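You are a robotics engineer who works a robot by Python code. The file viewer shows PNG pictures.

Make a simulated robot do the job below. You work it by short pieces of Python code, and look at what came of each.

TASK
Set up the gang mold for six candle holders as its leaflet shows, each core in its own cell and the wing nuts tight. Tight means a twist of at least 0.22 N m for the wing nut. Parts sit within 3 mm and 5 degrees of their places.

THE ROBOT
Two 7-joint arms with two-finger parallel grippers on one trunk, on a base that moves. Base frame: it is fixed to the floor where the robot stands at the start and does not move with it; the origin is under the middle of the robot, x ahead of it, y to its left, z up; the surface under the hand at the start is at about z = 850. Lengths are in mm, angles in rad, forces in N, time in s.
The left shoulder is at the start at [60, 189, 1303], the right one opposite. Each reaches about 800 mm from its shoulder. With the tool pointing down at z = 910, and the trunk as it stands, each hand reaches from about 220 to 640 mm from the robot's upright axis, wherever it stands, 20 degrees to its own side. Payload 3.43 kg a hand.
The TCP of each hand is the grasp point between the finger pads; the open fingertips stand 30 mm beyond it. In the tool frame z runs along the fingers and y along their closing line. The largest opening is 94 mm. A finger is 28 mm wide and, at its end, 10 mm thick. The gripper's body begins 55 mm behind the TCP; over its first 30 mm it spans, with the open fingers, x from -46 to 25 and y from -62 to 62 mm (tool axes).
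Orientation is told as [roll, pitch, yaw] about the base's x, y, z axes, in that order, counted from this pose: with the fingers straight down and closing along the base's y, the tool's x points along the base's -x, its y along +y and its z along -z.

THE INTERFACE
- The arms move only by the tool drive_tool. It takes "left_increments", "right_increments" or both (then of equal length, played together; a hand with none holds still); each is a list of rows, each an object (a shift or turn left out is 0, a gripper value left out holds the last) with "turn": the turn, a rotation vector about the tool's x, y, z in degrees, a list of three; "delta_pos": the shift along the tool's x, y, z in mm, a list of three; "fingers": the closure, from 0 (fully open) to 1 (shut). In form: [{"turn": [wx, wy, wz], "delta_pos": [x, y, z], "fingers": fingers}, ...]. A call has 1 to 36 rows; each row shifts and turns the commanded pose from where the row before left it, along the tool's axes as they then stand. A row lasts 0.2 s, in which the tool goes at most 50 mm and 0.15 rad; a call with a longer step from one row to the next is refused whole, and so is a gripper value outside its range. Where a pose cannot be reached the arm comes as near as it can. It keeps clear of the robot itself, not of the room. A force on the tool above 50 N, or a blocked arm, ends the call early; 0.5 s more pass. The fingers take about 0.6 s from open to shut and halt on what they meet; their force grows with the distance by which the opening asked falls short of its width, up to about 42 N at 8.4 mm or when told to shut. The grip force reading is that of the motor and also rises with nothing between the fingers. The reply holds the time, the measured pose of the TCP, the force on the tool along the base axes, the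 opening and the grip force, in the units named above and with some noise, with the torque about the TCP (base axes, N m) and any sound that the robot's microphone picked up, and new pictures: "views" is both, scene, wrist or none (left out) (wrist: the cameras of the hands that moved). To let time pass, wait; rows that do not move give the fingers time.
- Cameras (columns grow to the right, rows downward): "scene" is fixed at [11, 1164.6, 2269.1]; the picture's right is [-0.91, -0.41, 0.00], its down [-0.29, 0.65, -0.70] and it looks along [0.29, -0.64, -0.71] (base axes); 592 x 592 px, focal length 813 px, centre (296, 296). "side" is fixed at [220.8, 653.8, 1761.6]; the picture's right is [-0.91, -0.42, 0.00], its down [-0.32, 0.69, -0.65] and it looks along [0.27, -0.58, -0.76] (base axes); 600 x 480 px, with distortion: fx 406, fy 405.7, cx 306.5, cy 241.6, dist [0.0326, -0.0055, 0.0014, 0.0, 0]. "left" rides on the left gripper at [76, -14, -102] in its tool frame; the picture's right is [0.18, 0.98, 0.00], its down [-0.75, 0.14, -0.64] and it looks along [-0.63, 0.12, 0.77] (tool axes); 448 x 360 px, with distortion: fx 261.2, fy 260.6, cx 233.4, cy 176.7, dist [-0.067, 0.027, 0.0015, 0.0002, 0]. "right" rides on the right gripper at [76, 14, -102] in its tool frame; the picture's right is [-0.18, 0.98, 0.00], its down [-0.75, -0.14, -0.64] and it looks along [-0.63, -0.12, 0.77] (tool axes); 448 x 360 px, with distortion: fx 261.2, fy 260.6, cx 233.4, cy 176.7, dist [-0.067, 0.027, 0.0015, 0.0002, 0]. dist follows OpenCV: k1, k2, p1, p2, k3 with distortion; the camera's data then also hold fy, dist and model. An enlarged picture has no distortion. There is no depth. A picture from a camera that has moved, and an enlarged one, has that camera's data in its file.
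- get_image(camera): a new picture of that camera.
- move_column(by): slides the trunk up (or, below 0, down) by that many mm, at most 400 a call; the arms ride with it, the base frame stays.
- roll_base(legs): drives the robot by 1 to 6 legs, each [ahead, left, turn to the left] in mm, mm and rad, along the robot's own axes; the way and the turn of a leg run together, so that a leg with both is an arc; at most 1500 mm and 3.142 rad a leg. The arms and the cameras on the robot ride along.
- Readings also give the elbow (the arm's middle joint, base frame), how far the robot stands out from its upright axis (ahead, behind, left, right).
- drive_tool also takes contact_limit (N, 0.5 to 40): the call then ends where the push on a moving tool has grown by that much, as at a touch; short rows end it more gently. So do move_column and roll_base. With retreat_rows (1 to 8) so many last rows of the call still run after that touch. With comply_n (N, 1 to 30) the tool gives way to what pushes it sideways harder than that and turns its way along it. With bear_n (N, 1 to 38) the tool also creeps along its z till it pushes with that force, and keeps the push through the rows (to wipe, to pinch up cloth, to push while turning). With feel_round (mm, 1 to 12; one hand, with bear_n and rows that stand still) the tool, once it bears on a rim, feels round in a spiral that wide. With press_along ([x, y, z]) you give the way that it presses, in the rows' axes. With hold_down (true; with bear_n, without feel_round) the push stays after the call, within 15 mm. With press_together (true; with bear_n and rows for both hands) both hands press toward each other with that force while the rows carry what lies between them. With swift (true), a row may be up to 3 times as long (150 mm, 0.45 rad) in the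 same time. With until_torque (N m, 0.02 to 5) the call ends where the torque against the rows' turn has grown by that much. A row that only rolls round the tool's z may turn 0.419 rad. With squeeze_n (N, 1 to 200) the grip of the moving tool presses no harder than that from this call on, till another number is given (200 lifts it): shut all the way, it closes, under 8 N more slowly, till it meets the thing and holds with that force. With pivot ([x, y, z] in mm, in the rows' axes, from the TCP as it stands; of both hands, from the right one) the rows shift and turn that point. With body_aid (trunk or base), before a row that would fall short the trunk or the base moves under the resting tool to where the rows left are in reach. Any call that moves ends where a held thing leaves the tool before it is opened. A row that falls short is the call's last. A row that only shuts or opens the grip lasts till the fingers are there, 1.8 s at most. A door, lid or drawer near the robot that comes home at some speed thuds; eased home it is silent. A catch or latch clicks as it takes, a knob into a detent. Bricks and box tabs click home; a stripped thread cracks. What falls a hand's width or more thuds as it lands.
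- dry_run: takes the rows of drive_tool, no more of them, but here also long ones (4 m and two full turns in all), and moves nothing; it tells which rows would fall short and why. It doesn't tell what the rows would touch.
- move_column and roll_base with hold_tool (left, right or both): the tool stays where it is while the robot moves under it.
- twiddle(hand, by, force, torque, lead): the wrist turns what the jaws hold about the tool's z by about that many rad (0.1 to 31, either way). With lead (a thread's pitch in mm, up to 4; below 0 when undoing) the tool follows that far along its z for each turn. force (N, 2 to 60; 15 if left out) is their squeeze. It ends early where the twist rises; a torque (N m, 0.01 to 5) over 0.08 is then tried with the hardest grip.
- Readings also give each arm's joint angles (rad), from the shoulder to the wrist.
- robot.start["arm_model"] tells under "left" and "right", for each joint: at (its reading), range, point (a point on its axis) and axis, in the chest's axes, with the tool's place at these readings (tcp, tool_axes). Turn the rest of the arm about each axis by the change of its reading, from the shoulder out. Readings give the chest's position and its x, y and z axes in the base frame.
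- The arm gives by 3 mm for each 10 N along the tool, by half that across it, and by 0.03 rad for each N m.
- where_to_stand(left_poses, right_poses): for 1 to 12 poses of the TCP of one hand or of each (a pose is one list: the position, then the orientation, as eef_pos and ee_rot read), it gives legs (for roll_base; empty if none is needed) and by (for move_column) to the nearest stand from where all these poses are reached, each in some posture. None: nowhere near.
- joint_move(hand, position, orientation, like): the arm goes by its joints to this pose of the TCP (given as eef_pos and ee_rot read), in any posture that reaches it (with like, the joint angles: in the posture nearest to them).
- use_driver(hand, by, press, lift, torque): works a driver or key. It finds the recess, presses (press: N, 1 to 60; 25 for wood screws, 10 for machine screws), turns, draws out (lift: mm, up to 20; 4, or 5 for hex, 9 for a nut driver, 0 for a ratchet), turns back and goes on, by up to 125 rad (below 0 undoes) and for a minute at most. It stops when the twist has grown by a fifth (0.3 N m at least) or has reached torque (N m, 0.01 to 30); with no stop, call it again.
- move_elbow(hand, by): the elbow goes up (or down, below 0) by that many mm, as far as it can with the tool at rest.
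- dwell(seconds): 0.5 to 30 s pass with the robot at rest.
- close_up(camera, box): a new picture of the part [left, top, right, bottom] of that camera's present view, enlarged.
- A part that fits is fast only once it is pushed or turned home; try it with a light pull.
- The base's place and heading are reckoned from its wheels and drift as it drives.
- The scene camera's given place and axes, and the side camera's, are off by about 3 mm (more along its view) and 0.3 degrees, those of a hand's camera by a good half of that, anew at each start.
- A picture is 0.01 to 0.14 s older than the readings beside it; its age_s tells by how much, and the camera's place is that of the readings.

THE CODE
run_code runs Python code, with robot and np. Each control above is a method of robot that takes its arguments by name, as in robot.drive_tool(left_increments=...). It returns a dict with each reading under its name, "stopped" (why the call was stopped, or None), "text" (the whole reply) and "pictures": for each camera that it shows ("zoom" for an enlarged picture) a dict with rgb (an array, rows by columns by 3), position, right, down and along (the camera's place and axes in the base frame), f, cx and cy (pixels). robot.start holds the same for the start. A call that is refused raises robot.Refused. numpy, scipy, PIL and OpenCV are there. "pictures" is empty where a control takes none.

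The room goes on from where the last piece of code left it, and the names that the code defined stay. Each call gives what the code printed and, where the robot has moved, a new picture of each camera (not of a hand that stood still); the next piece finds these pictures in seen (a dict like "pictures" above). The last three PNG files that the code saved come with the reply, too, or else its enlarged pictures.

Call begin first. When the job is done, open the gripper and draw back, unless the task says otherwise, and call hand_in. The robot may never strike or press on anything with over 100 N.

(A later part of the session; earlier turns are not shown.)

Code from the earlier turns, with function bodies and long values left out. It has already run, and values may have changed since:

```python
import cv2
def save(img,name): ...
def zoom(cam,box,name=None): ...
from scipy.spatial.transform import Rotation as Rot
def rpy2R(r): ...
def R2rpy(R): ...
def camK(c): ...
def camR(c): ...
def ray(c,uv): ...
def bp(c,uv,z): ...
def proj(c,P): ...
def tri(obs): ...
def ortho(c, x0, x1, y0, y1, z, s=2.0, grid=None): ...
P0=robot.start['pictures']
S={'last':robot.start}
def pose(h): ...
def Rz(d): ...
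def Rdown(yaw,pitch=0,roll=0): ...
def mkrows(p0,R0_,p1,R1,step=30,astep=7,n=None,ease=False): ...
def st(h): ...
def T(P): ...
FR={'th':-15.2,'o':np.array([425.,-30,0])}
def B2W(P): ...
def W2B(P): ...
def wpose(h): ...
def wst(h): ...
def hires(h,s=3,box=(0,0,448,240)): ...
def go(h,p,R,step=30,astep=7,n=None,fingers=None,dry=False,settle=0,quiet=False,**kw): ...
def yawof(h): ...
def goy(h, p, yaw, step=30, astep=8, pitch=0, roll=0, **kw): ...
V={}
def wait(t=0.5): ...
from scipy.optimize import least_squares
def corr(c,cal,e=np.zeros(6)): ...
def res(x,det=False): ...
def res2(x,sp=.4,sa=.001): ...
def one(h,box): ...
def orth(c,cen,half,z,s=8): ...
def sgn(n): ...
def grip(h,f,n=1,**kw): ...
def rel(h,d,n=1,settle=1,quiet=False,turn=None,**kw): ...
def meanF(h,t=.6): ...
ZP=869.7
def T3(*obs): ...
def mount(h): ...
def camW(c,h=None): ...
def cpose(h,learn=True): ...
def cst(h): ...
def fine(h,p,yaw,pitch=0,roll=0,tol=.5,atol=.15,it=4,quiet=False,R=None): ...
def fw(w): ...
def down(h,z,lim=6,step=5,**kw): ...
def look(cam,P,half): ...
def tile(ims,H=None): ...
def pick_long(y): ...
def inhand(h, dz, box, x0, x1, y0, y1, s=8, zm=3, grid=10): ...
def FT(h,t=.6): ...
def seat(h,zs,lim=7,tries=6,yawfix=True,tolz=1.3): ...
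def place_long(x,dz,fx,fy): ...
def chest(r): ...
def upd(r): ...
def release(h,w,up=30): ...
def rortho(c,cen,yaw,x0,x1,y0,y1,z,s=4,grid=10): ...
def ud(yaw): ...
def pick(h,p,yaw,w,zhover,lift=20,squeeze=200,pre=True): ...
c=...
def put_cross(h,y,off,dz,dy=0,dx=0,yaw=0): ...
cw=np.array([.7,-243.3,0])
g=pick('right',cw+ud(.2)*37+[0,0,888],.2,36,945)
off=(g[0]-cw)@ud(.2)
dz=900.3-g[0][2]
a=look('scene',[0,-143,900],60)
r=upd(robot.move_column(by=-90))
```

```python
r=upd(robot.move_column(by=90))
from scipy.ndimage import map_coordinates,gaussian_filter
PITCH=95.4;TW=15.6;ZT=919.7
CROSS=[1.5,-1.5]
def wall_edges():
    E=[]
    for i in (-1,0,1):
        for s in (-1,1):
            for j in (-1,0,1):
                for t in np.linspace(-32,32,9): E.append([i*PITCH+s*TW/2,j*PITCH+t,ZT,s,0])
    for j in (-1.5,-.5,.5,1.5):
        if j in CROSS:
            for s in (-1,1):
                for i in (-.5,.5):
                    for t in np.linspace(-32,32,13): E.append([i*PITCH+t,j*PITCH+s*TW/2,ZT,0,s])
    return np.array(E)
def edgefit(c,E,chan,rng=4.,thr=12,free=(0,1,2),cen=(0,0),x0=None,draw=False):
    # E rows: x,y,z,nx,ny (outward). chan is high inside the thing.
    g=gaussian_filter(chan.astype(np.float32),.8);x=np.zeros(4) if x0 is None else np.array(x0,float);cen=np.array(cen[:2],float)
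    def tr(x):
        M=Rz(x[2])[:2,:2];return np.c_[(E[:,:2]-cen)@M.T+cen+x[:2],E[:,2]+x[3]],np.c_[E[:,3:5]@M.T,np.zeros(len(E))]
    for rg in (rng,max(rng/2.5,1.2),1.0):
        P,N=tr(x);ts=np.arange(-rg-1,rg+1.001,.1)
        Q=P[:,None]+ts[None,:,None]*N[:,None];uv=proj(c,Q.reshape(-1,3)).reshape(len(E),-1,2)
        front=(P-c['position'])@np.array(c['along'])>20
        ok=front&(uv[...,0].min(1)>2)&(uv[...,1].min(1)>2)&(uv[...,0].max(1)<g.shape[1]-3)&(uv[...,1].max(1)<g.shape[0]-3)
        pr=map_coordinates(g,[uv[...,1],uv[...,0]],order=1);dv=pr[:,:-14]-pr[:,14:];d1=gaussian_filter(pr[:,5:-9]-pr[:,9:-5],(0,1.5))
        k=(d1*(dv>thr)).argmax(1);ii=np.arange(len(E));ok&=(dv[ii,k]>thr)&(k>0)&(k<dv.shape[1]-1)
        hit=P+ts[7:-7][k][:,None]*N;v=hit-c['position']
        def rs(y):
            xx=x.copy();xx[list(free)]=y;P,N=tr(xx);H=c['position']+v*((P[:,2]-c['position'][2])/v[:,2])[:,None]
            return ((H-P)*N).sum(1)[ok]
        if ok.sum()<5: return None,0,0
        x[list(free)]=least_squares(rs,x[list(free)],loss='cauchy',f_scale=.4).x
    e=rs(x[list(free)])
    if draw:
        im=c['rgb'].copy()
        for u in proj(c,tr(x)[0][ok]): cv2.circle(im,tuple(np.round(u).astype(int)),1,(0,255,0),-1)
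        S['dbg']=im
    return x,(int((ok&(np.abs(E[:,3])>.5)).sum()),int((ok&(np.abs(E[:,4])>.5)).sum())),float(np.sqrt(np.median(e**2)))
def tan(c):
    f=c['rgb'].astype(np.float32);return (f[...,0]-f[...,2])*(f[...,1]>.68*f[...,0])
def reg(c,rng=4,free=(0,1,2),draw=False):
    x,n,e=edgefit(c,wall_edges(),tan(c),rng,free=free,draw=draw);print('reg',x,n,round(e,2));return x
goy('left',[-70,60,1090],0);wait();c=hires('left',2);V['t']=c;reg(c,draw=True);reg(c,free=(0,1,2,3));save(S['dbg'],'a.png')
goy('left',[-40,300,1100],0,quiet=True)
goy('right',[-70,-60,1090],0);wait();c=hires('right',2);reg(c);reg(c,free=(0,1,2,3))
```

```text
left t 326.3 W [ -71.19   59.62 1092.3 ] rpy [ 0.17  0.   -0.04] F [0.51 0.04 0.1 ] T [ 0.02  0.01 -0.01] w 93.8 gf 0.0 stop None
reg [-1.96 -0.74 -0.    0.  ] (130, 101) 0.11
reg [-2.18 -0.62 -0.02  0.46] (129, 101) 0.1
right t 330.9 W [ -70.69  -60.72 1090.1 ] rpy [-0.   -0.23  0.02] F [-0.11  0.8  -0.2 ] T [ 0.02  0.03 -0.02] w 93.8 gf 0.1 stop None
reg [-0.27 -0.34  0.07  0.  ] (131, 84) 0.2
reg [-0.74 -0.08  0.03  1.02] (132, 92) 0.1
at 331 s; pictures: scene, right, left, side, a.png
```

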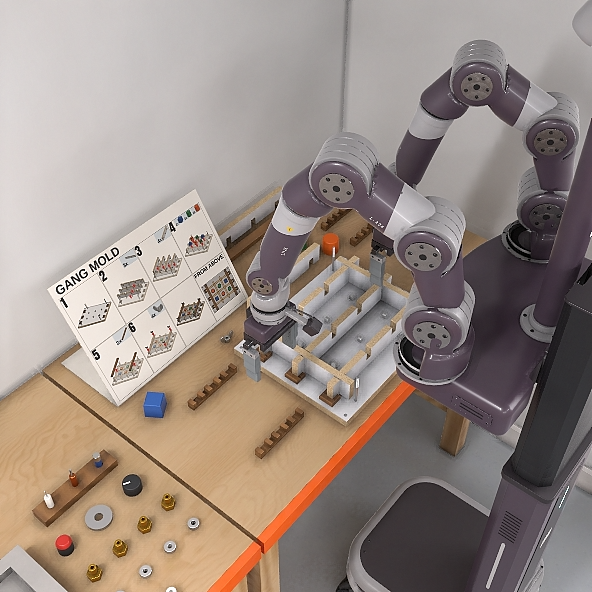

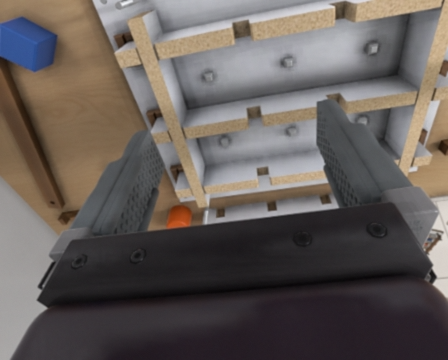

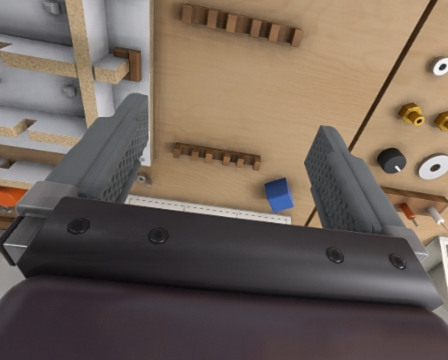

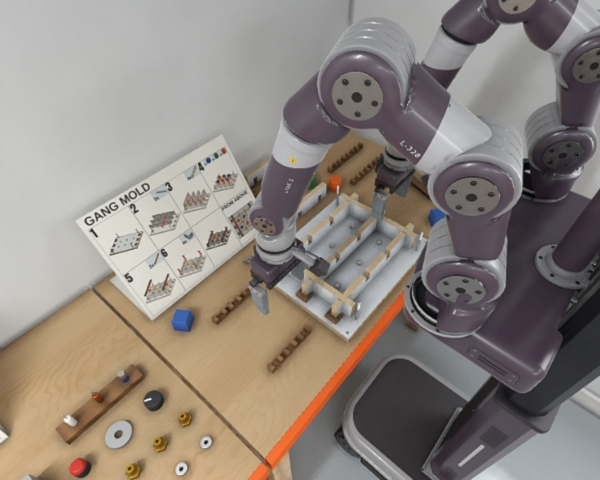

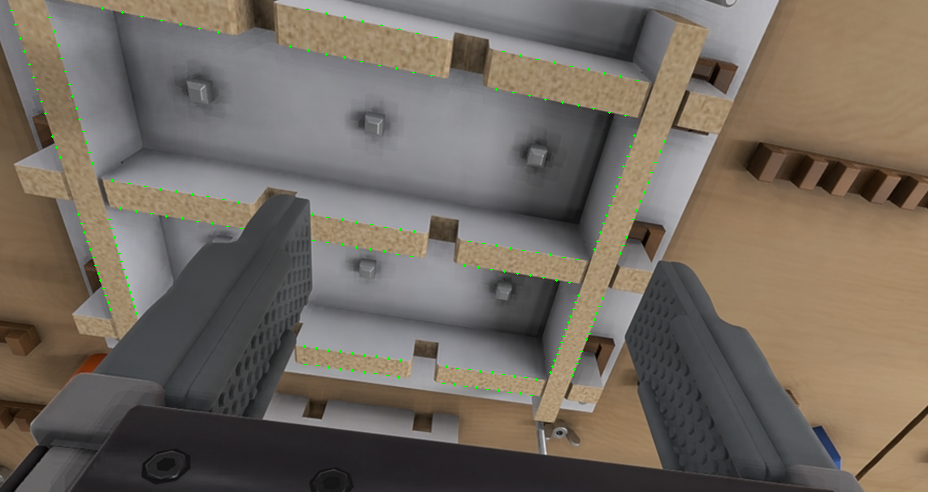

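```python
def shiftW(x):
    FR['o']=W2B([x[0],x[1],0]);FR['th']+=x[2]
def baseW():
    b=S['last']['robot x, y, heading'];return np.r_[B2W([b[0],b[1],0])[:2],np.degrees(b[2])-FR['th']]
def roll_to(x,y,hd=0):
    b=baseW();d=(np.array([x,y,0])-[b[0],b[1],0])@Rz(b[2])
    r=upd(robot.roll_base(legs=[[float(d[0]),float(d[1]),float(np.radians(hd-b[2])) if abs(hd-b[2])>1 else 0.]]));wait(1)
    print('base',baseW(),r['stopped'])
def rereg(h,rng=7):
    c=hires(h,2);x=reg(c,rng);shiftW(x);return x
print(baseW());roll_to(-307,4);rereg('right')
goy('right',[230,-110,1080],0);wait();c=hires('right');V['R8']=c
save(ortho(c,150,480,-480,150,895,2,50),'a.png')
```

```text
[-377.49    8.19   -0.04]
base [-305.67    1.52   -0.15] None
reg [ 0.08 -1.85  0.09  0.  ] (101, 65) 0.1
right t 336.4 W [ 230.27 -110.39 1079.7 ] rpy [-0.   -0.11 -0.07] F [-0.32  0.43  0.2 ] T [-0.01  0.05  0.01] w 93.8 gf 0.0 stop None
at 337 s; pictures: scene, right, left, side, a.png
```

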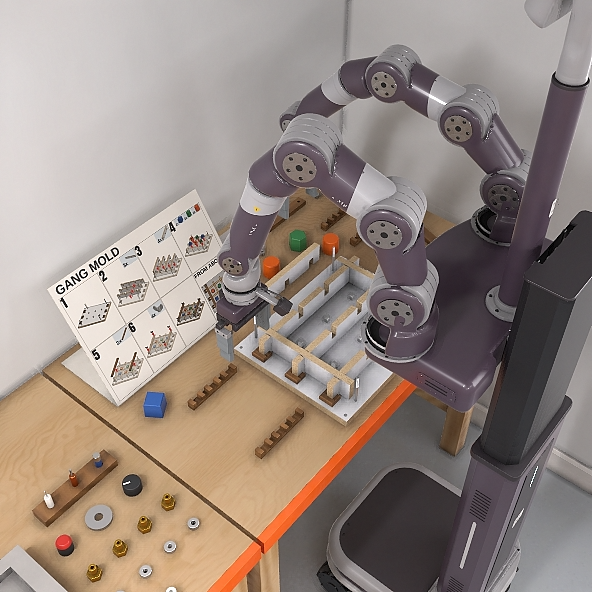

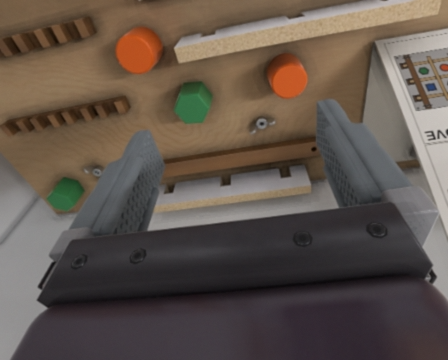

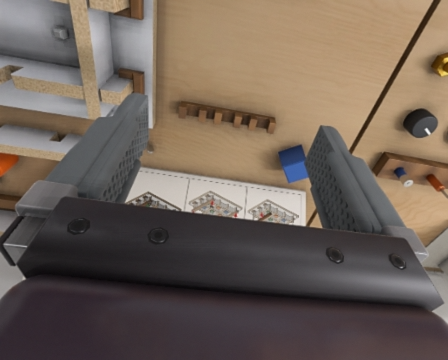

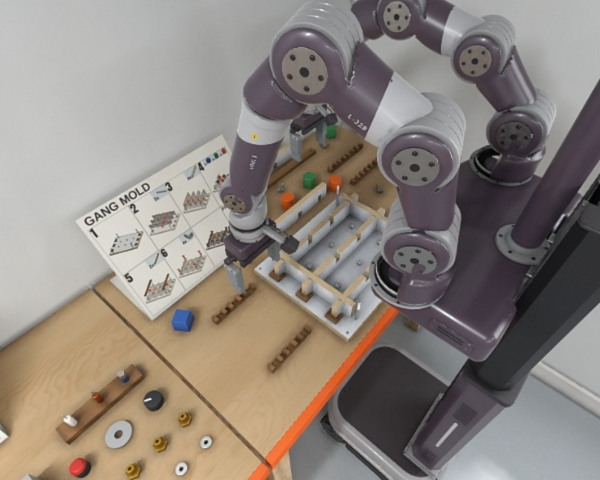

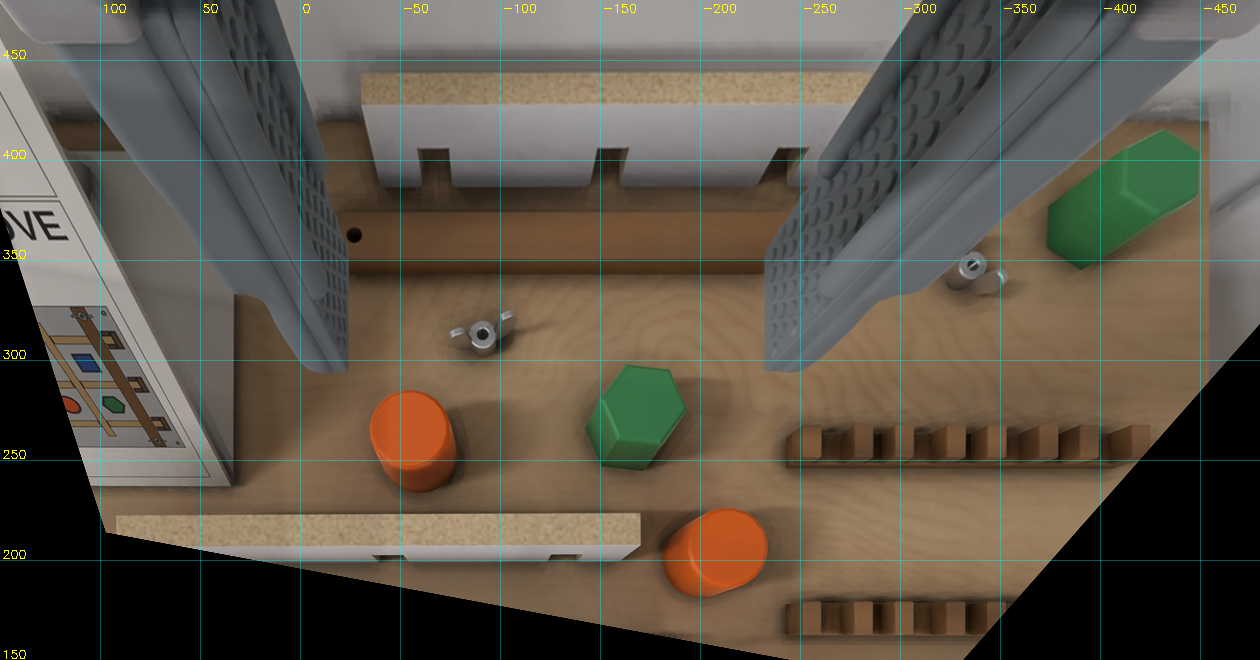

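```python
c=V['R8']
scw=camW(P0['scene']);sdw=camW(P0['side'])
def az(c,uv):
    v=ray(c,uv)[0];return c['position'][:2],v[:2]/np.linalg.norm(v[:2])
L=[az(scw,[347,80]),az(scw,[342,160]),az(sdw,[349,60]),(c['position'][:2],(lambda d:d/np.linalg.norm(d))(np.array([388,-476.])-c['position'][:2]))]
for l in L[:3]:
    t=np.linalg.solve(np.c_[l[1],-L[3][1]],L[3][0]-l[0]);print(l[0]+t[0]*l[1])
print('back edge',bp(scw,[328,161],850.3),bp(scw,[44,372],850.3))
z=look('scene',[440,-330,900],55);save(z['rgb'],'b.png')
save(rortho(c,[213,-41],90,-145,145,-30,30,900.3,3),'a.png')
```

```text
[ 536.86 -716.09]
[ 509.95 -672.7 ]
[ 653.16 -903.67]
back edge [ 447.5  -514.36  850.3 ] [455.58 514.51 850.3 ]
at 337 s; pictures: b.png, a.png
```

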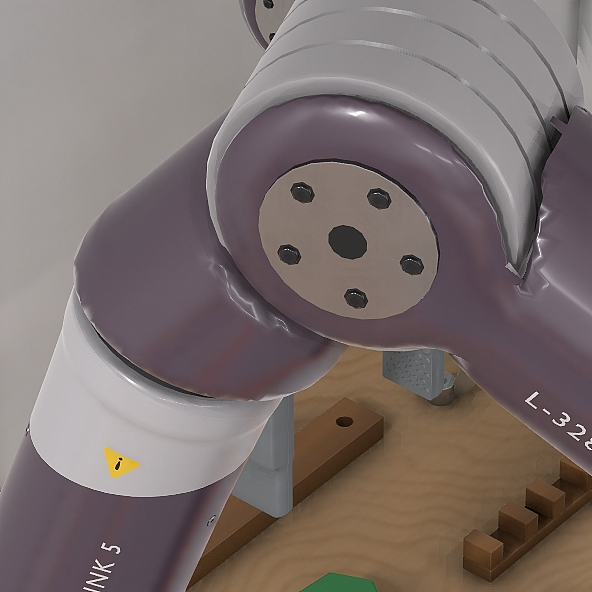

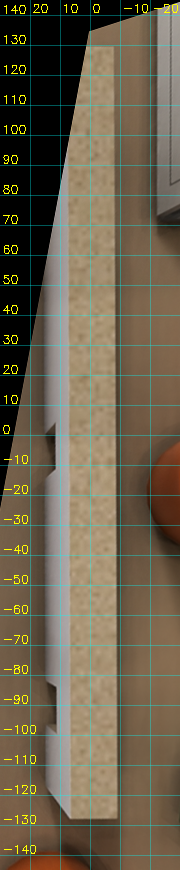

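```python
goy('left',[-10,380,1100],0,quiet=True)
cw=np.array([213.3,-40.3,0])
goy('right',[213,-20,1020],90,fingers=fw(32),quiet=True)
g=pick('right',cw+ud(90.1)*37+[0,0,888],90.1,32,945)
off=(g[0]-cw)@ud(90.1);dz=900.3-g[0][2];print(off,dz)
goy('right',[g[0][0]-3,g[0][1],1015],90,step=20,quiet=True)
goy('right',[110,10,1015],70,step=20,astep=5,quiet=True)
print(put_cross('right',47.7,off,dz,dy=-.8))
a=look('scene',[0,47,900],60);save(a['rgb'],'b.png')
```

```text
right cW [211.51  -2.46 887.59] rpy [-0.13 -0.1  90.38] F [-0.28 -0.49 -0.3 ] T [ 0.15 -0.    0.  ] w 19.8 gf 41.8
load (array([-0.23,  0.04, -1.54]), array([ 0.03, -0.01, -0.02])) 19.8
37.795471336641285 12.679180220921921
right cW [ 37.39  47.08 962.5 ] rpy [-0.01 -0.04  0.43] F [-0.56  0.16 -0.9 ] T [-0.03 -0.05  0.  ] w 19.8 gf 41.8
STOP stopped in row 20 (right hand): the forc
0 p [ 38.41  46.91 931.09] rpy [ 0.   -0.03  0.46] dF [1.7  0.66 1.11] dT [ 0.01 -0.01 -0.03]
STOP stopped in row 4 (right hand): the force
1 p [ 36.97  47.78 931.11] rpy [-0.16  0.29  0.28] dF [ 0.15 -0.13  0.62] dT [-0.01  0.02 -0.01]
STOP stopped in row 5 (right hand): the force
2 p [ 36.88  47.69 931.19] rpy [-0.19  0.31  0.3 ] dF [1.1  0.33 1.12] dT [ 0.    0.   -0.01]
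STOP stopped in row 5 (right hand): the force
3 p [ 36.8   47.88 931.01] rpy [-0.1   0.21  0.22] dF [1.31 1.95 0.58] dT [-0.   -0.03 -0.1 ]
STOP stopped in row 5 (right hand): the force
4 p [ 39.66  48.67 930.68] rpy [-0.05 -0.07 -0.03] dF [-0.75  2.77  1.46] dT [ 0.02 -0.03  0.04]
STOP stopped in row 27 (right hand): the forc
5 p [ 38.74  48.43 907.66] rpy [-0.09 -0.04 -0.22] dF [-0.9  -0.16  0.96] dT [-0.02 -0.06  0.  ]
right cW [ 38.62  48.54 906.08] rpy [ 0.   -0.08 -0.25] F [ 1.01 -1.8   9.8 ] T [-0.02 -0.2  -0.02] w 19.8 gf 41.7
(array([-1.39,  0.33, 12.82]), array([ 0.02, -0.02, -0.01]))
True
at 394 s; pictures: scene, right, left, side, b.png
```

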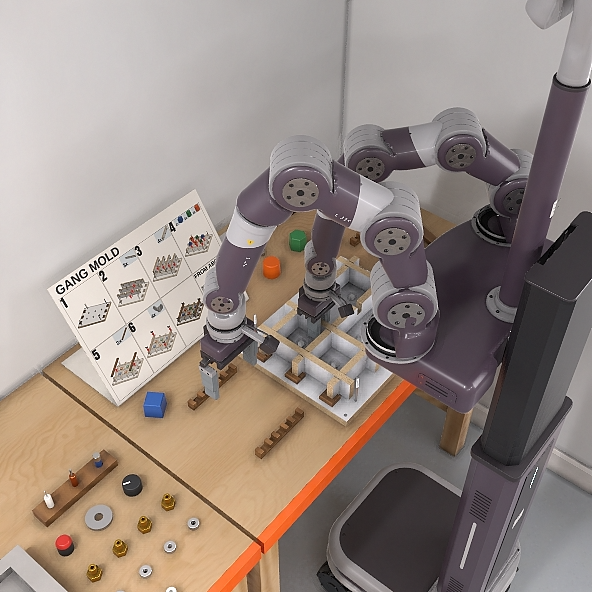

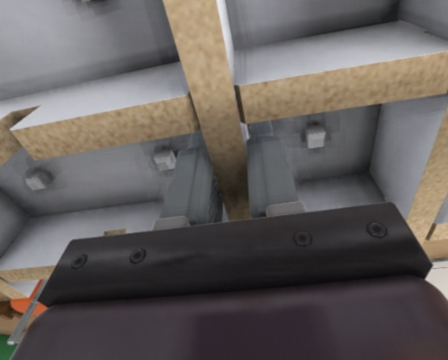

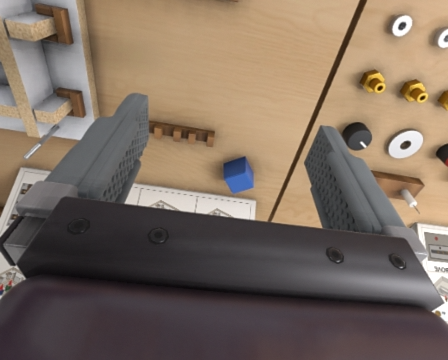

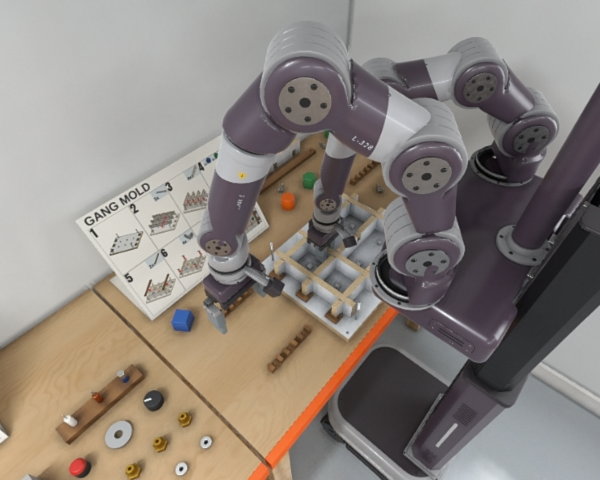

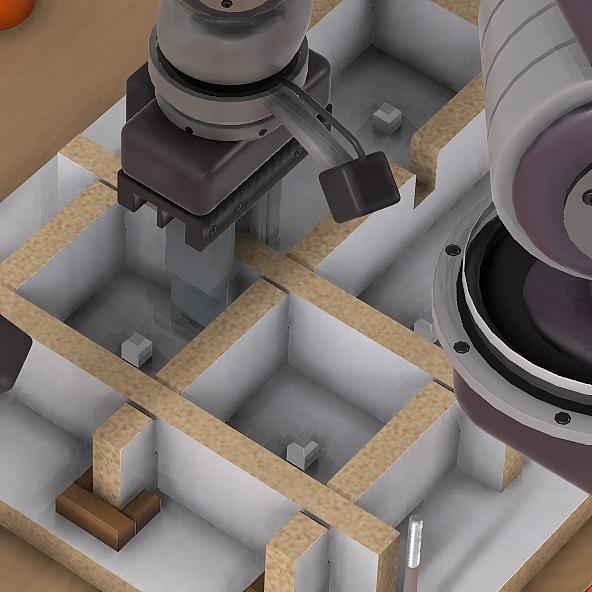

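```python
release('right',30,up=60);CROSS.append(.5)
goy('right',[120,-200,1080],0,fingers=0,quiet=True)
goy('right',[215,-410,1080],-35);wait();c=hires('right',2);V['R9']=c
save(c['rgb'],'a.png')
s1=camW(seen['scene']);s2=camW(seen['side'])
for a_,b_ in (((472,458),(490,393)),((445,589),(402,440)),((545,475),(528,402))):
    P,e=tri([(s1,a_),(s2,b_)]);print(P-np.r_[baseW()[:2],0],e)
print(S['last']['stands out'])
```

```text
right t 399.6 W [ 36.82  49.   963.7 ] rpy [-0.23  0.06 -0.13] F [-0.16  0.58 -0.4 ] T [-0.04 -0.    0.03] w 30.0 gf 0.0 stop None
right t 405.1 W [ 214.77 -413.29 1079.6 ] rpy [ -0.06  -0.11 -35.14] F [ 0.11  0.75 -0.5 ] T [-0.    0.01  0.03] w 94.0 gf 0.2 stop None
[-142.31  220.   1050.11] [array([ 4.8, -4.5]), array([-5.2,  4.3])]
[-84.46  44.69 125.91] [array([-7.6,  1.6]), array([ 5.6, -0.9])]
[-233.87   71.6   882.1 ] [array([-2.3,  2.1]), array([ 2.3, -1.8])]
[575.0, 256.0, 439.0, 473.0]
at 406 s; pictures: scene, right, side, a.png
```

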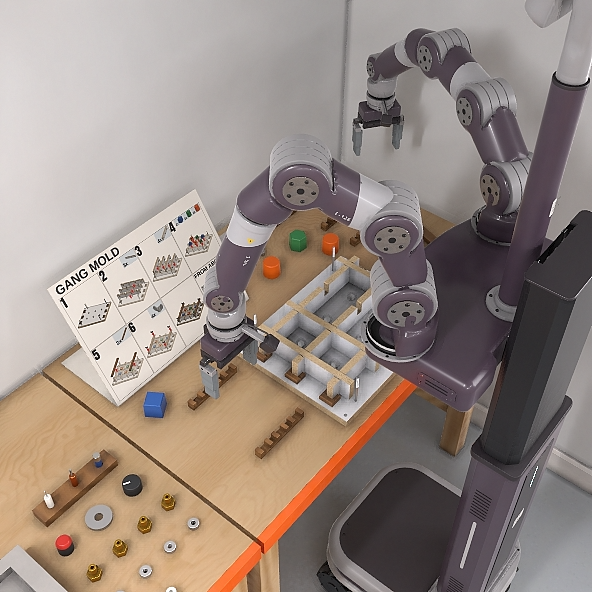

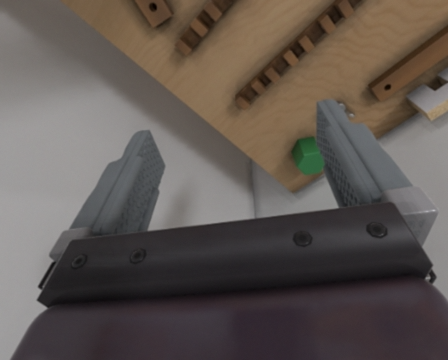

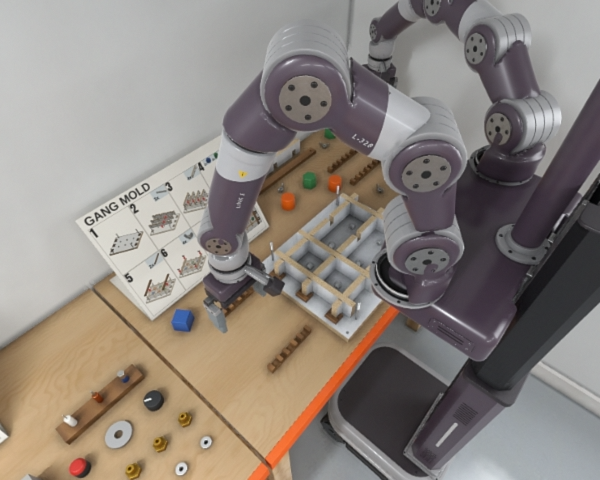

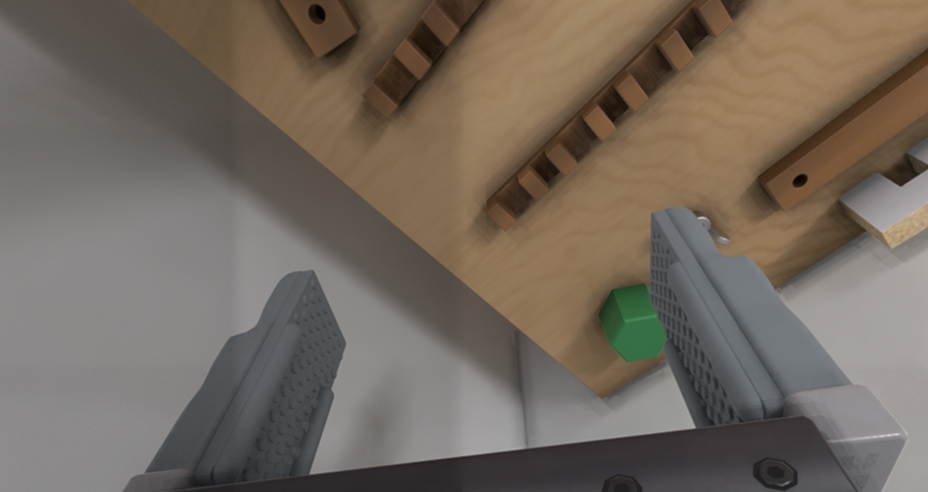

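```python
c=V['R9'];L=[az(scw,[347,80]),az(scw,[342,160]),az(sdw,[349,60]),az(V['R8'],proj(V['R8'],[388,-476,895]))];l9=az(c,[524,430])
for l in L:
    t=np.linalg.solve(np.c_[l[1],-l9[1]],l9[0]-l[0]);print(l[0]+t[0]*l[1])
print('skirt',bp(V['R4'],[0,516],0),bp(V['R4'],[350,461],0),bp(V['R5'],[0,418],0))
print('table corner',bp(c,[603,397],850.3),bp(c,[850,243],850.3))
def onplane(c,uv,ax,val):
    v=ray(c,uv)[0];return c['position']+v*(val-c['position'][ax])/v[ax]
b=baseW()
for yy in (55,70,85): print([onplane(s1,uv,1,b[1]+yy)-[b[0],b[1],0] for uv in ((472,458),(447,588))])
```

```text
[ 452.63 -596.95]
[ 461.45 -604.3 ]
[ 435.27 -582.49]
[ 474.06 -614.81]
skirt [-1520.94  -596.64     0.  ] [-794.15 -590.72    0.  ] [-1445.4   -584.97     0.  ]
table corner [ 457.63 -508.54  850.3 ] [ 460.29 -298.23  850.3 ]
[array([-82.19,  55.  , 782.74]), array([-110.56,   55.  ,  195.12])]
[array([-87.09,  70.  , 805.22]), array([-115.04,   70.  ,  226.49])]
[array([-92. ,  85. , 827.7]), array([-119.51,   85.  ,  257.85])]
at 406 s; pictures: none, as the robot has not moved
```

```python
goy('right',[60,-110,1090],0,quiet=True);wait();rereg('right')
goy('right',[60,-170,1090],0,quiet=True)
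roll_to(-222,2)
goy('right',[90,-110,1090],0,quiet=True);wait();rereg('right')
goy('right',[325,-150,1040],0);wait();c=hires('right');V['R10']=c
save(c['rgb'],'a.png')
goy('right',[330,-60,1040],-90,fingers=fw(30));wait();c=hires('right');V['R11']=c
save(c['rgb'],'b.png')
```

```text
reg [-0.06 -0.33 -0.03  0.  ] (53, 45) 0.1
base [-222.64    2.4    -0.21] None
reg [-0.07  0.26  0.03  0.  ] (45, 29) 0.0
right t 417.0 W [ 326.53 -152.04 1040.4 ] rpy [-0.23  0.11 -0.42] F [-0.08  0.29 -0.2 ] T [-0.02 -0.03  0.  ] w 94.0 gf 0.1 stop None
right t 420.5 W [ 329.17  -58.57 1038.4 ] rpy [  0.06   0.17 -89.86] F [ 1.18  0.63 -0.5 ] T [ 0.   -0.01  0.03] w 29.6 gf 0.1 stop None
at 421 s; pictures: scene, right, left, side, a.png, b.png
```

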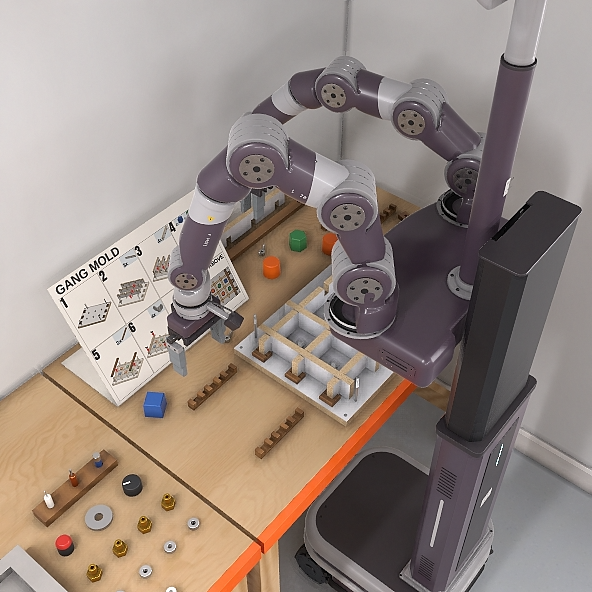

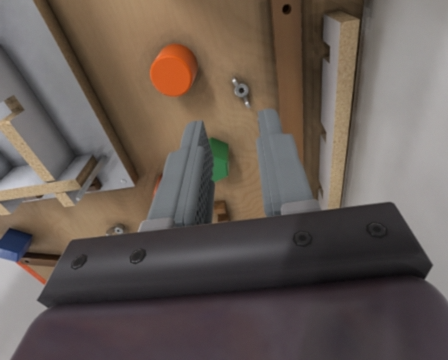

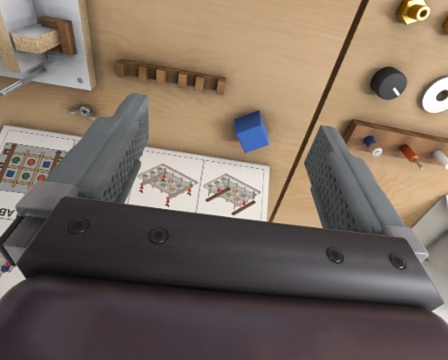

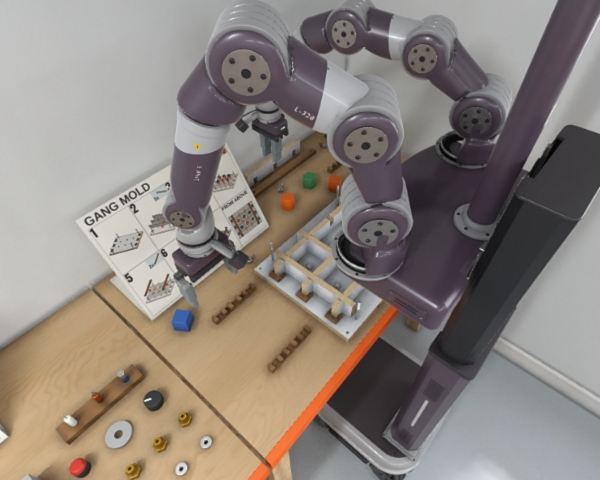

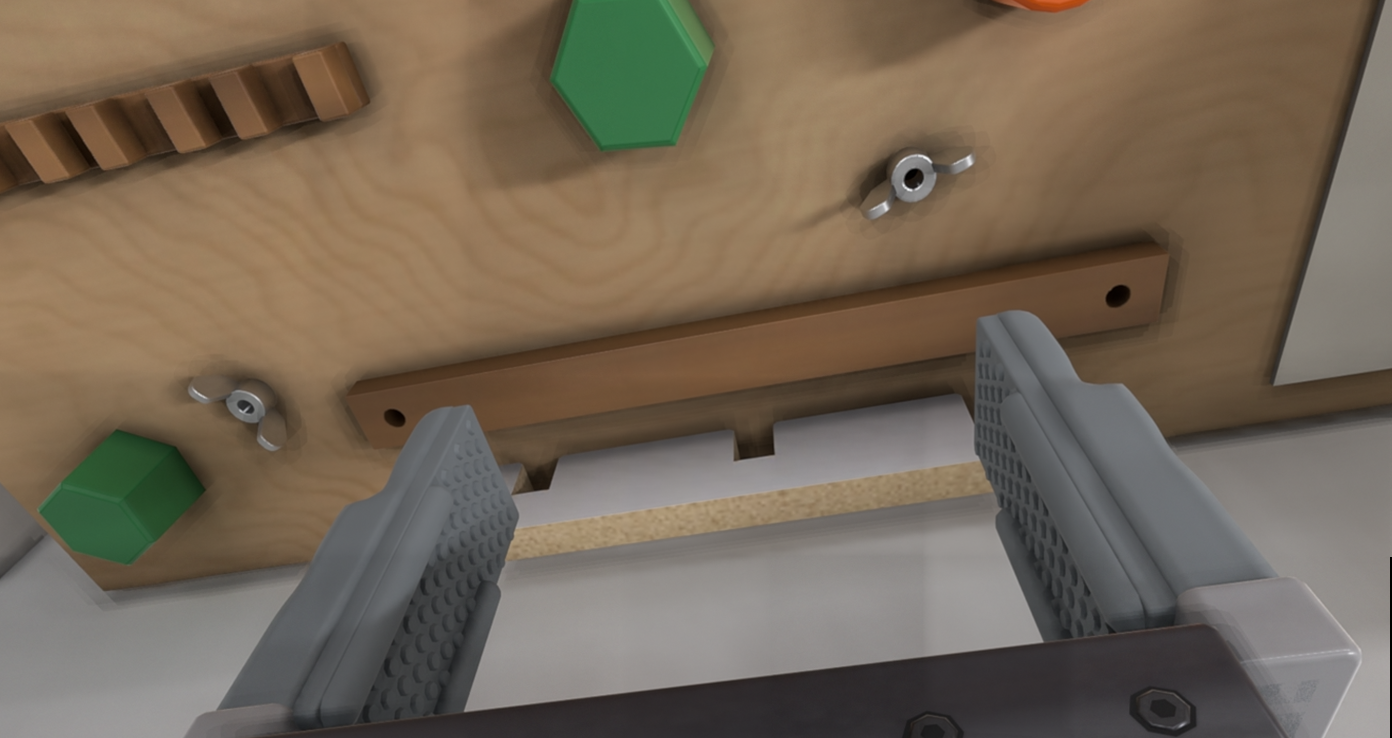

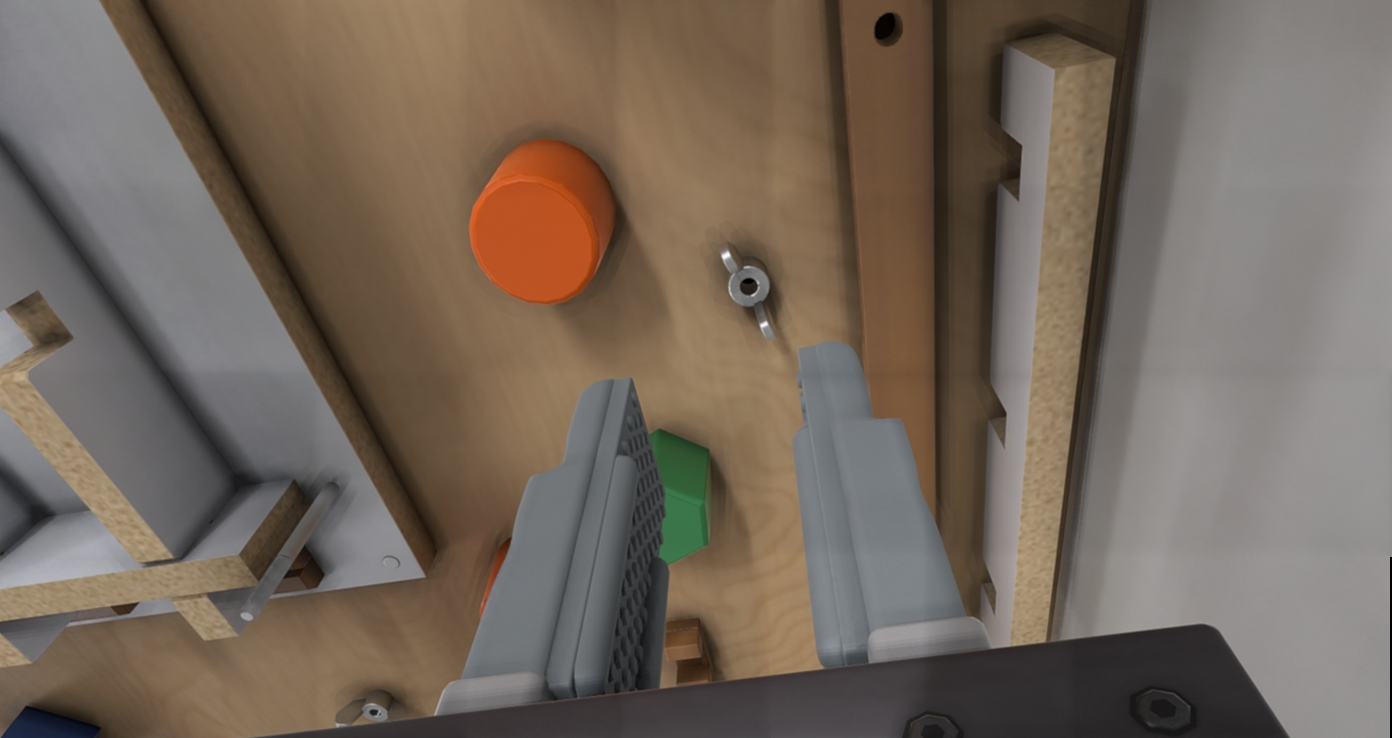

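```python
c=V['R11']
print('wall',bp(c,[1055,67],900.3),bp(c,[1115,56],900.3),bp(c,[1012,640],900.3),bp(c,[1049,640],900.3),'foot',bp(c,[1003,44],850.3),bp(c,[1056,31],850.3))
print('edge',bp(c,[1143,5],850.3),bp(c,[1100,330],850.3),bp(V['R10'],[1300,420],850.3),bp(V['R10'],[110,589],850.3))
print('notch',bp(V['R10'],[734,461],875.3),bp(V['R10'],[774,455],875.3))
p,R=c['ctool'];d=dict(c);d['position']=(c['position']-p)@R
for k in ('right','down','along'): d[k]=c[k]@R
print('rail',onplane(d,[1215,625],2,-55),onplane(d,[1215,625],0,25),'carriage',onplane(d,[985,622],0,14),'tip',onplane(d,[798,348],2,30),onplane(d,[855,348],2,30),'step',onplane(d,[903,420],0,14),onplane(d,[958,615],0,14),'rib',onplane(d,[795,435],0,13))
print('bar hole',T3(('R10',(1118,296)),('R11',(888,28))),'nut',T3(('R10',(913,178)),('R11',(749,286))),'wing',T3(('R10',(972,158)),('R11',(725,250))),T3(('R10',(866,214)),('R11',(770,335))))
print('hole2',bp(V['R10'],[394,418],865.5))
print('green',T3(('R10',(602,150)),('R11',(668,563))),T3(('R10',(676,146)),('R11',(708,545))))
```

```text
wall [421.38 -31.5  900.3 ] [436.63 -31.7  900.3 ] [ 422.14 -254.54  900.3 ] [ 438.28 -257.31  900.3 ] foot [420.9 -32.6 850.3] [436.97 -31.99 850.3 ]
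edge [462.52 -29.77 850.3 ] [ 462.77 -136.72  850.3 ] [461.44  67.67 850.3 ] [ 459.62 -504.73  850.3 ]
notch [ 422.79 -168.73  875.3 ] [ 422.81 -152.26  875.3 ]
rail [ 23.7   49.05 -55.  ] [ 25.    48.29 -56.12] carriage [ 14.    32.72 -42.4 ] tip [14.47 16.79 30.  ] [12.61 27.04 30.  ] step [14.   30.99  1.08] [ 14.    30.14 -40.86] rib [13.   14.38  3.11]
bar hole (array([383.79, -20.19, 864.78]), np.float64(1.3)) nut (array([330.78, -91.04, 861.87]), np.float64(1.0)) wing (array([325.28, -73.75, 871.03]), np.float64(1.8)) (array([ 336.34, -107.8 ,  869.92]), np.float64(2.8))
hole2 [ 383.8  -302.97  865.5 ]
green (array([ 288.7 , -177.5 ,  913.33]), np.float64(21.2)) (array([ 299.04, -162.78,  915.3 ]), np.float64(15.3))
at 421 s; pictures: none, as the robot has not moved
```

```python
TI=14
Rt=Rot.from_euler('y',-TI,degrees=True).as_matrix()@Rdown(-89.8)
ax=np.array([-np.sin(np.radians(TI)),0,np.cos(np.radians(TI))])
pg=np.array([429.4,-197.3,852.2])+56*ax
go('right',pg+110*ax,Rt,dry=True)
go('right',pg+110*ax,Rt,step=15,astep=4,fingers=fw(44),settle=1)
go('right',pg+45*ax,Rt,step=5,contact_limit=4,settle=1)
fine('right',pg+42*ax,0,R=Rt,it=2,atol=.25)
c=hires('right',3,(150,0,360,220));save(c['rgb'],'a.png')
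z=look('scene',pg+20*ax,45);save(z['rgb'],'b.png')
```

```text
every row is in reach
right t 423.7 W [ 389.89 -198.64 1014.6 ] rpy [ 13.81  -0.46 -89.57] F [ 0.24 -0.87  0.2 ] T [-0.   -0.03 -0.04] w 43.5 gf 0.1 stop None
right t 426.9 W [ 404.47 -196.64  950.1 ] rpy [ 14.04  -0.06 -90.03] F [-0.25  0.55  0.4 ] T [0.01 0.   0.01] w 43.5 gf 0.0 stop None
right cW [ 406.34 -196.44  948.3 ] rpy [ 13.98  -0.19 -89.62] F [-0.88  0.18 -0.7 ] T [0.   0.   0.01] w 43.5 gf 0.1
at 428 s; pictures: scene, right, side, a.png, b.png
```

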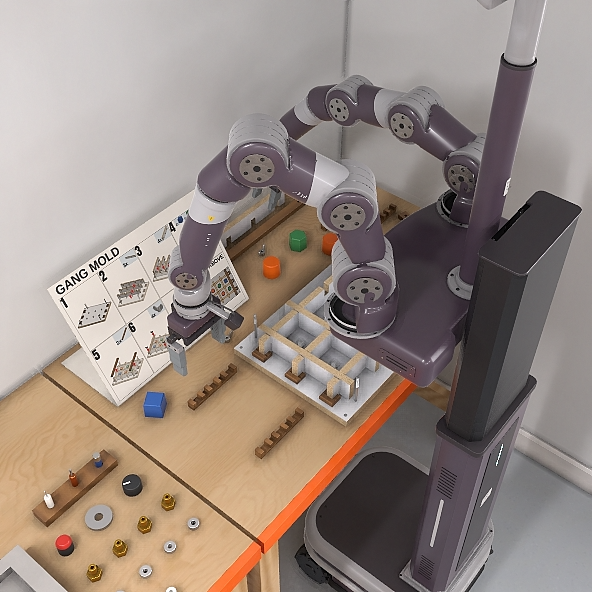

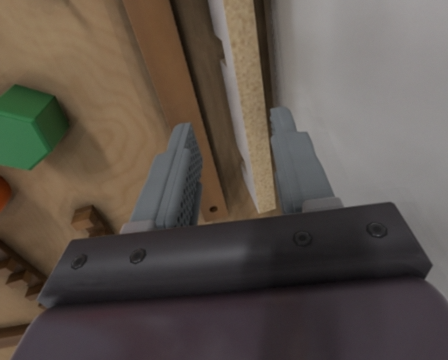

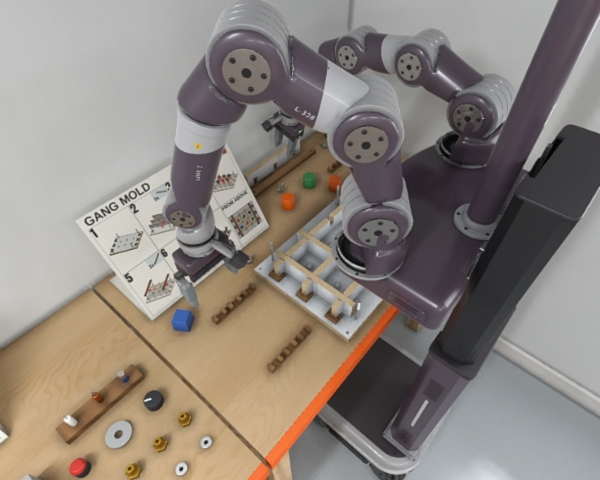

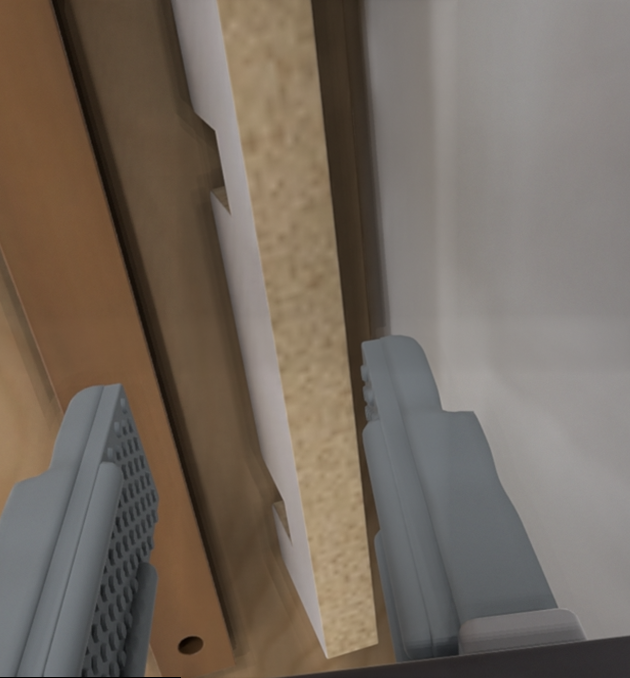

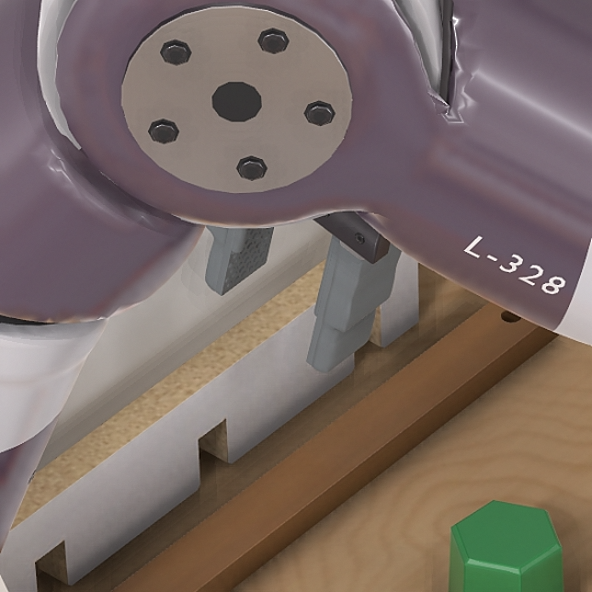

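```python
p,R=cpose('right')
r=rel('right',pg-p,n=21,contact_limit=3.5);cst('right')
if not r['stopped']:
    rows=[{'fingers':fw(w)} for w in (40,36,33,30,27,24,21,18)]+[{'delta_pos':[0,0,0]}]*2
    r=upd(robot.drive_tool(right_increments=rows));cst('right');print(r['stopped'])
    c=hires('right',3,(150,0,360,220));save(c['rgb'],'a.png')
```

```text
right t 433.0 W [ 414.37 -195.3   907.1 ] rpy [ 14.04  -0.17 -89.63] F [ 0.32 -0.02 -0.3 ] T [ 0.    0.02 -0.02] w 43.5 gf 0.1 stop None
right cW [ 415.26 -198.53  908.34] rpy [ 13.93  -0.25 -89.62] F [ 0.32 -0.02 -0.3 ] T [ 0.    0.02 -0.02] w 43.5 gf 0.1
right cW [ 415.97 -197.61  906.9 ] rpy [ 13.86  -0.1  -89.95] F [0.33 0.3  0.4 ] T [ 0.01 -0.03  0.01] w 17.6 gf 0.0
None
at 435 s; pictures: scene, right, side, a.png
```

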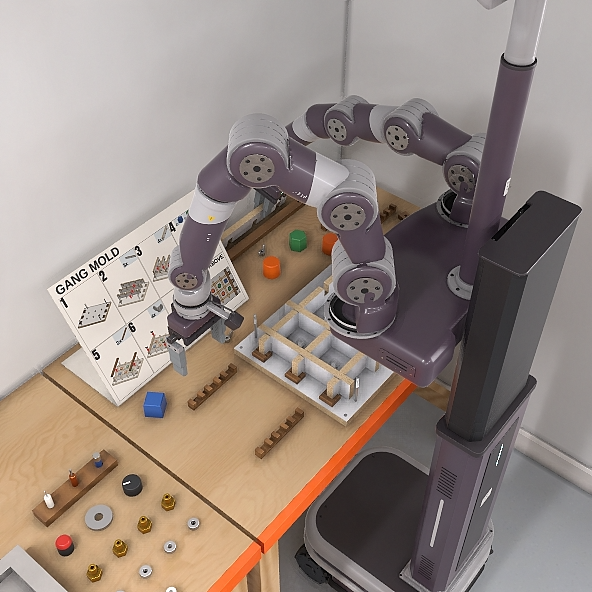

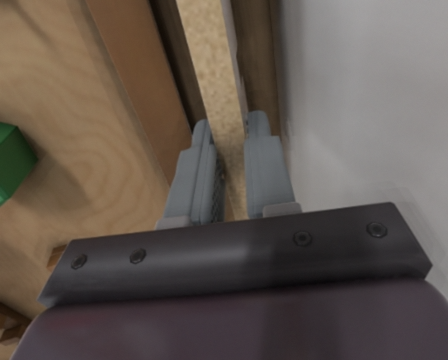

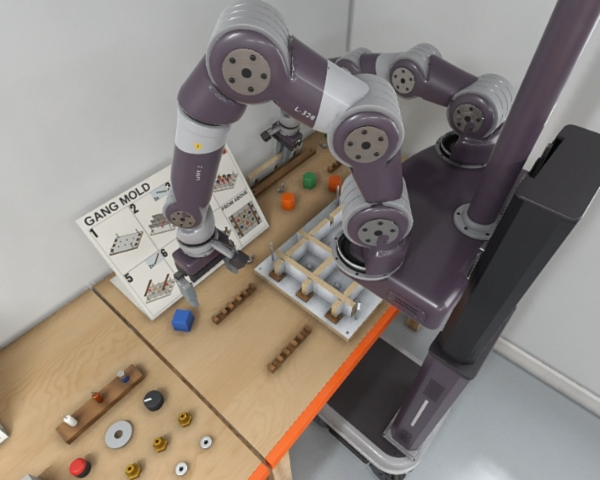

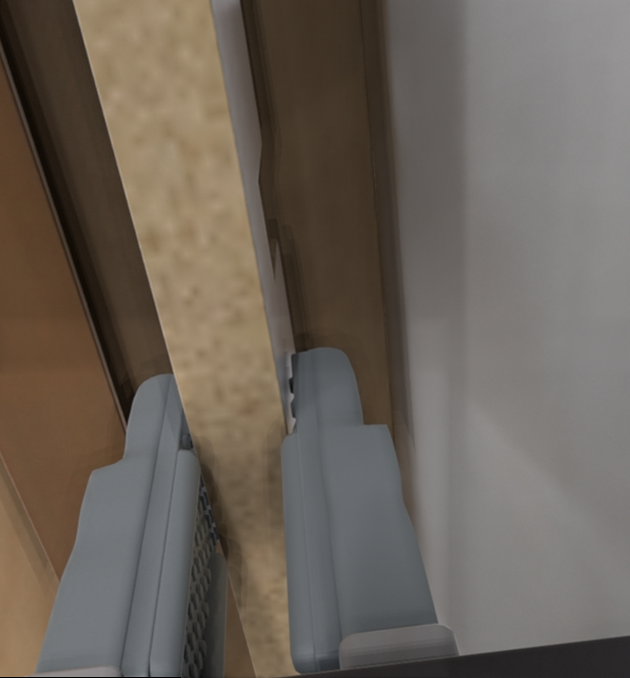

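```python
upd(robot.drive_tool(right_increments=[{'fingers':1.0}]+[{'delta_pos':[0,0,0]}]*3));cst('right')
g=cpose('right')
r=rel('right',ax*30,n=10,contact_limit=8);print(FT('right'))
assert not r['stopped']
r=rel('right',ax*90+[-20,0,0],n=8)
go('right',[300,-197,1025],Rdown(-90),step=15,astep=3,settle=1)
goy('right',[260,-190,1025],0,step=20,astep=5,quiet=True)
roll_to(-307,2)
dz=50-((g[0]-[429.4,-197.3,852.2])@ax);off=-160.3-g[0][1];print(dz,off)
save(inhand('right',dz,(150,0,299,120),-75,-15,-25,25,5),'a.png')
goy('left',[-20,100,1090],0);wait();c=hires('left',2);x_=reg(c,7)
z=look('scene',cpose('right')[0]-[37,0,30],60);save(z['rgb'],'b.png')
```

```text
right cW [ 415.46 -198.24  906.83] rpy [ 13.71  -0.21 -90.  ] F [-1.59  0.5   3.2 ] T [0.4  0.05 0.15] w 15.2 gf 41.5
right t 439.1 W [ 408.09 -195.45  937.2 ] rpy [ 13.87  -0.17 -90.03] F [ 0.92  0.04 -0.8 ] T [-0.05 -0.    0.  ] w 15.2 gf 42.2 stop None
(array([ 0.12,  0.03, -1.06]), array([-0.06,  0.02, -0.01]))
right t 442.1 W [ 363.65 -195.94 1023.3 ] rpy [ 13.87  -0.17 -90.03] F [-0.15  1.31 -1.6 ] T [-0.06  0.02  0.  ] w 15.2 gf 42.2 stop None
right t 443.5 W [ 300.91 -197.67 1026.6 ] rpy [  0.23   0.23 -89.97] F [-0.18 -0.46 -1.2 ] T [-0.03  0.    0.  ] w 15.2 gf 41.8 stop None
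base [-305.71    3.49   -0.02] None
-6.3600643596058575 37.90575096467043
left t 452.9 W [ -19.14  100.55 1089.6 ] rpy [ 0.29 -0.06 -0.36] F [ 0.04  0.22 -0.4 ] T [ 0.01 -0.02 -0.02] w 93.8 gf 0.1 stop None
reg [ 0.16  0.87 -0.03  0.  ] (93, 95) 0.1
at 453 s; pictures: scene, right, left, side, a.png, b.png
```

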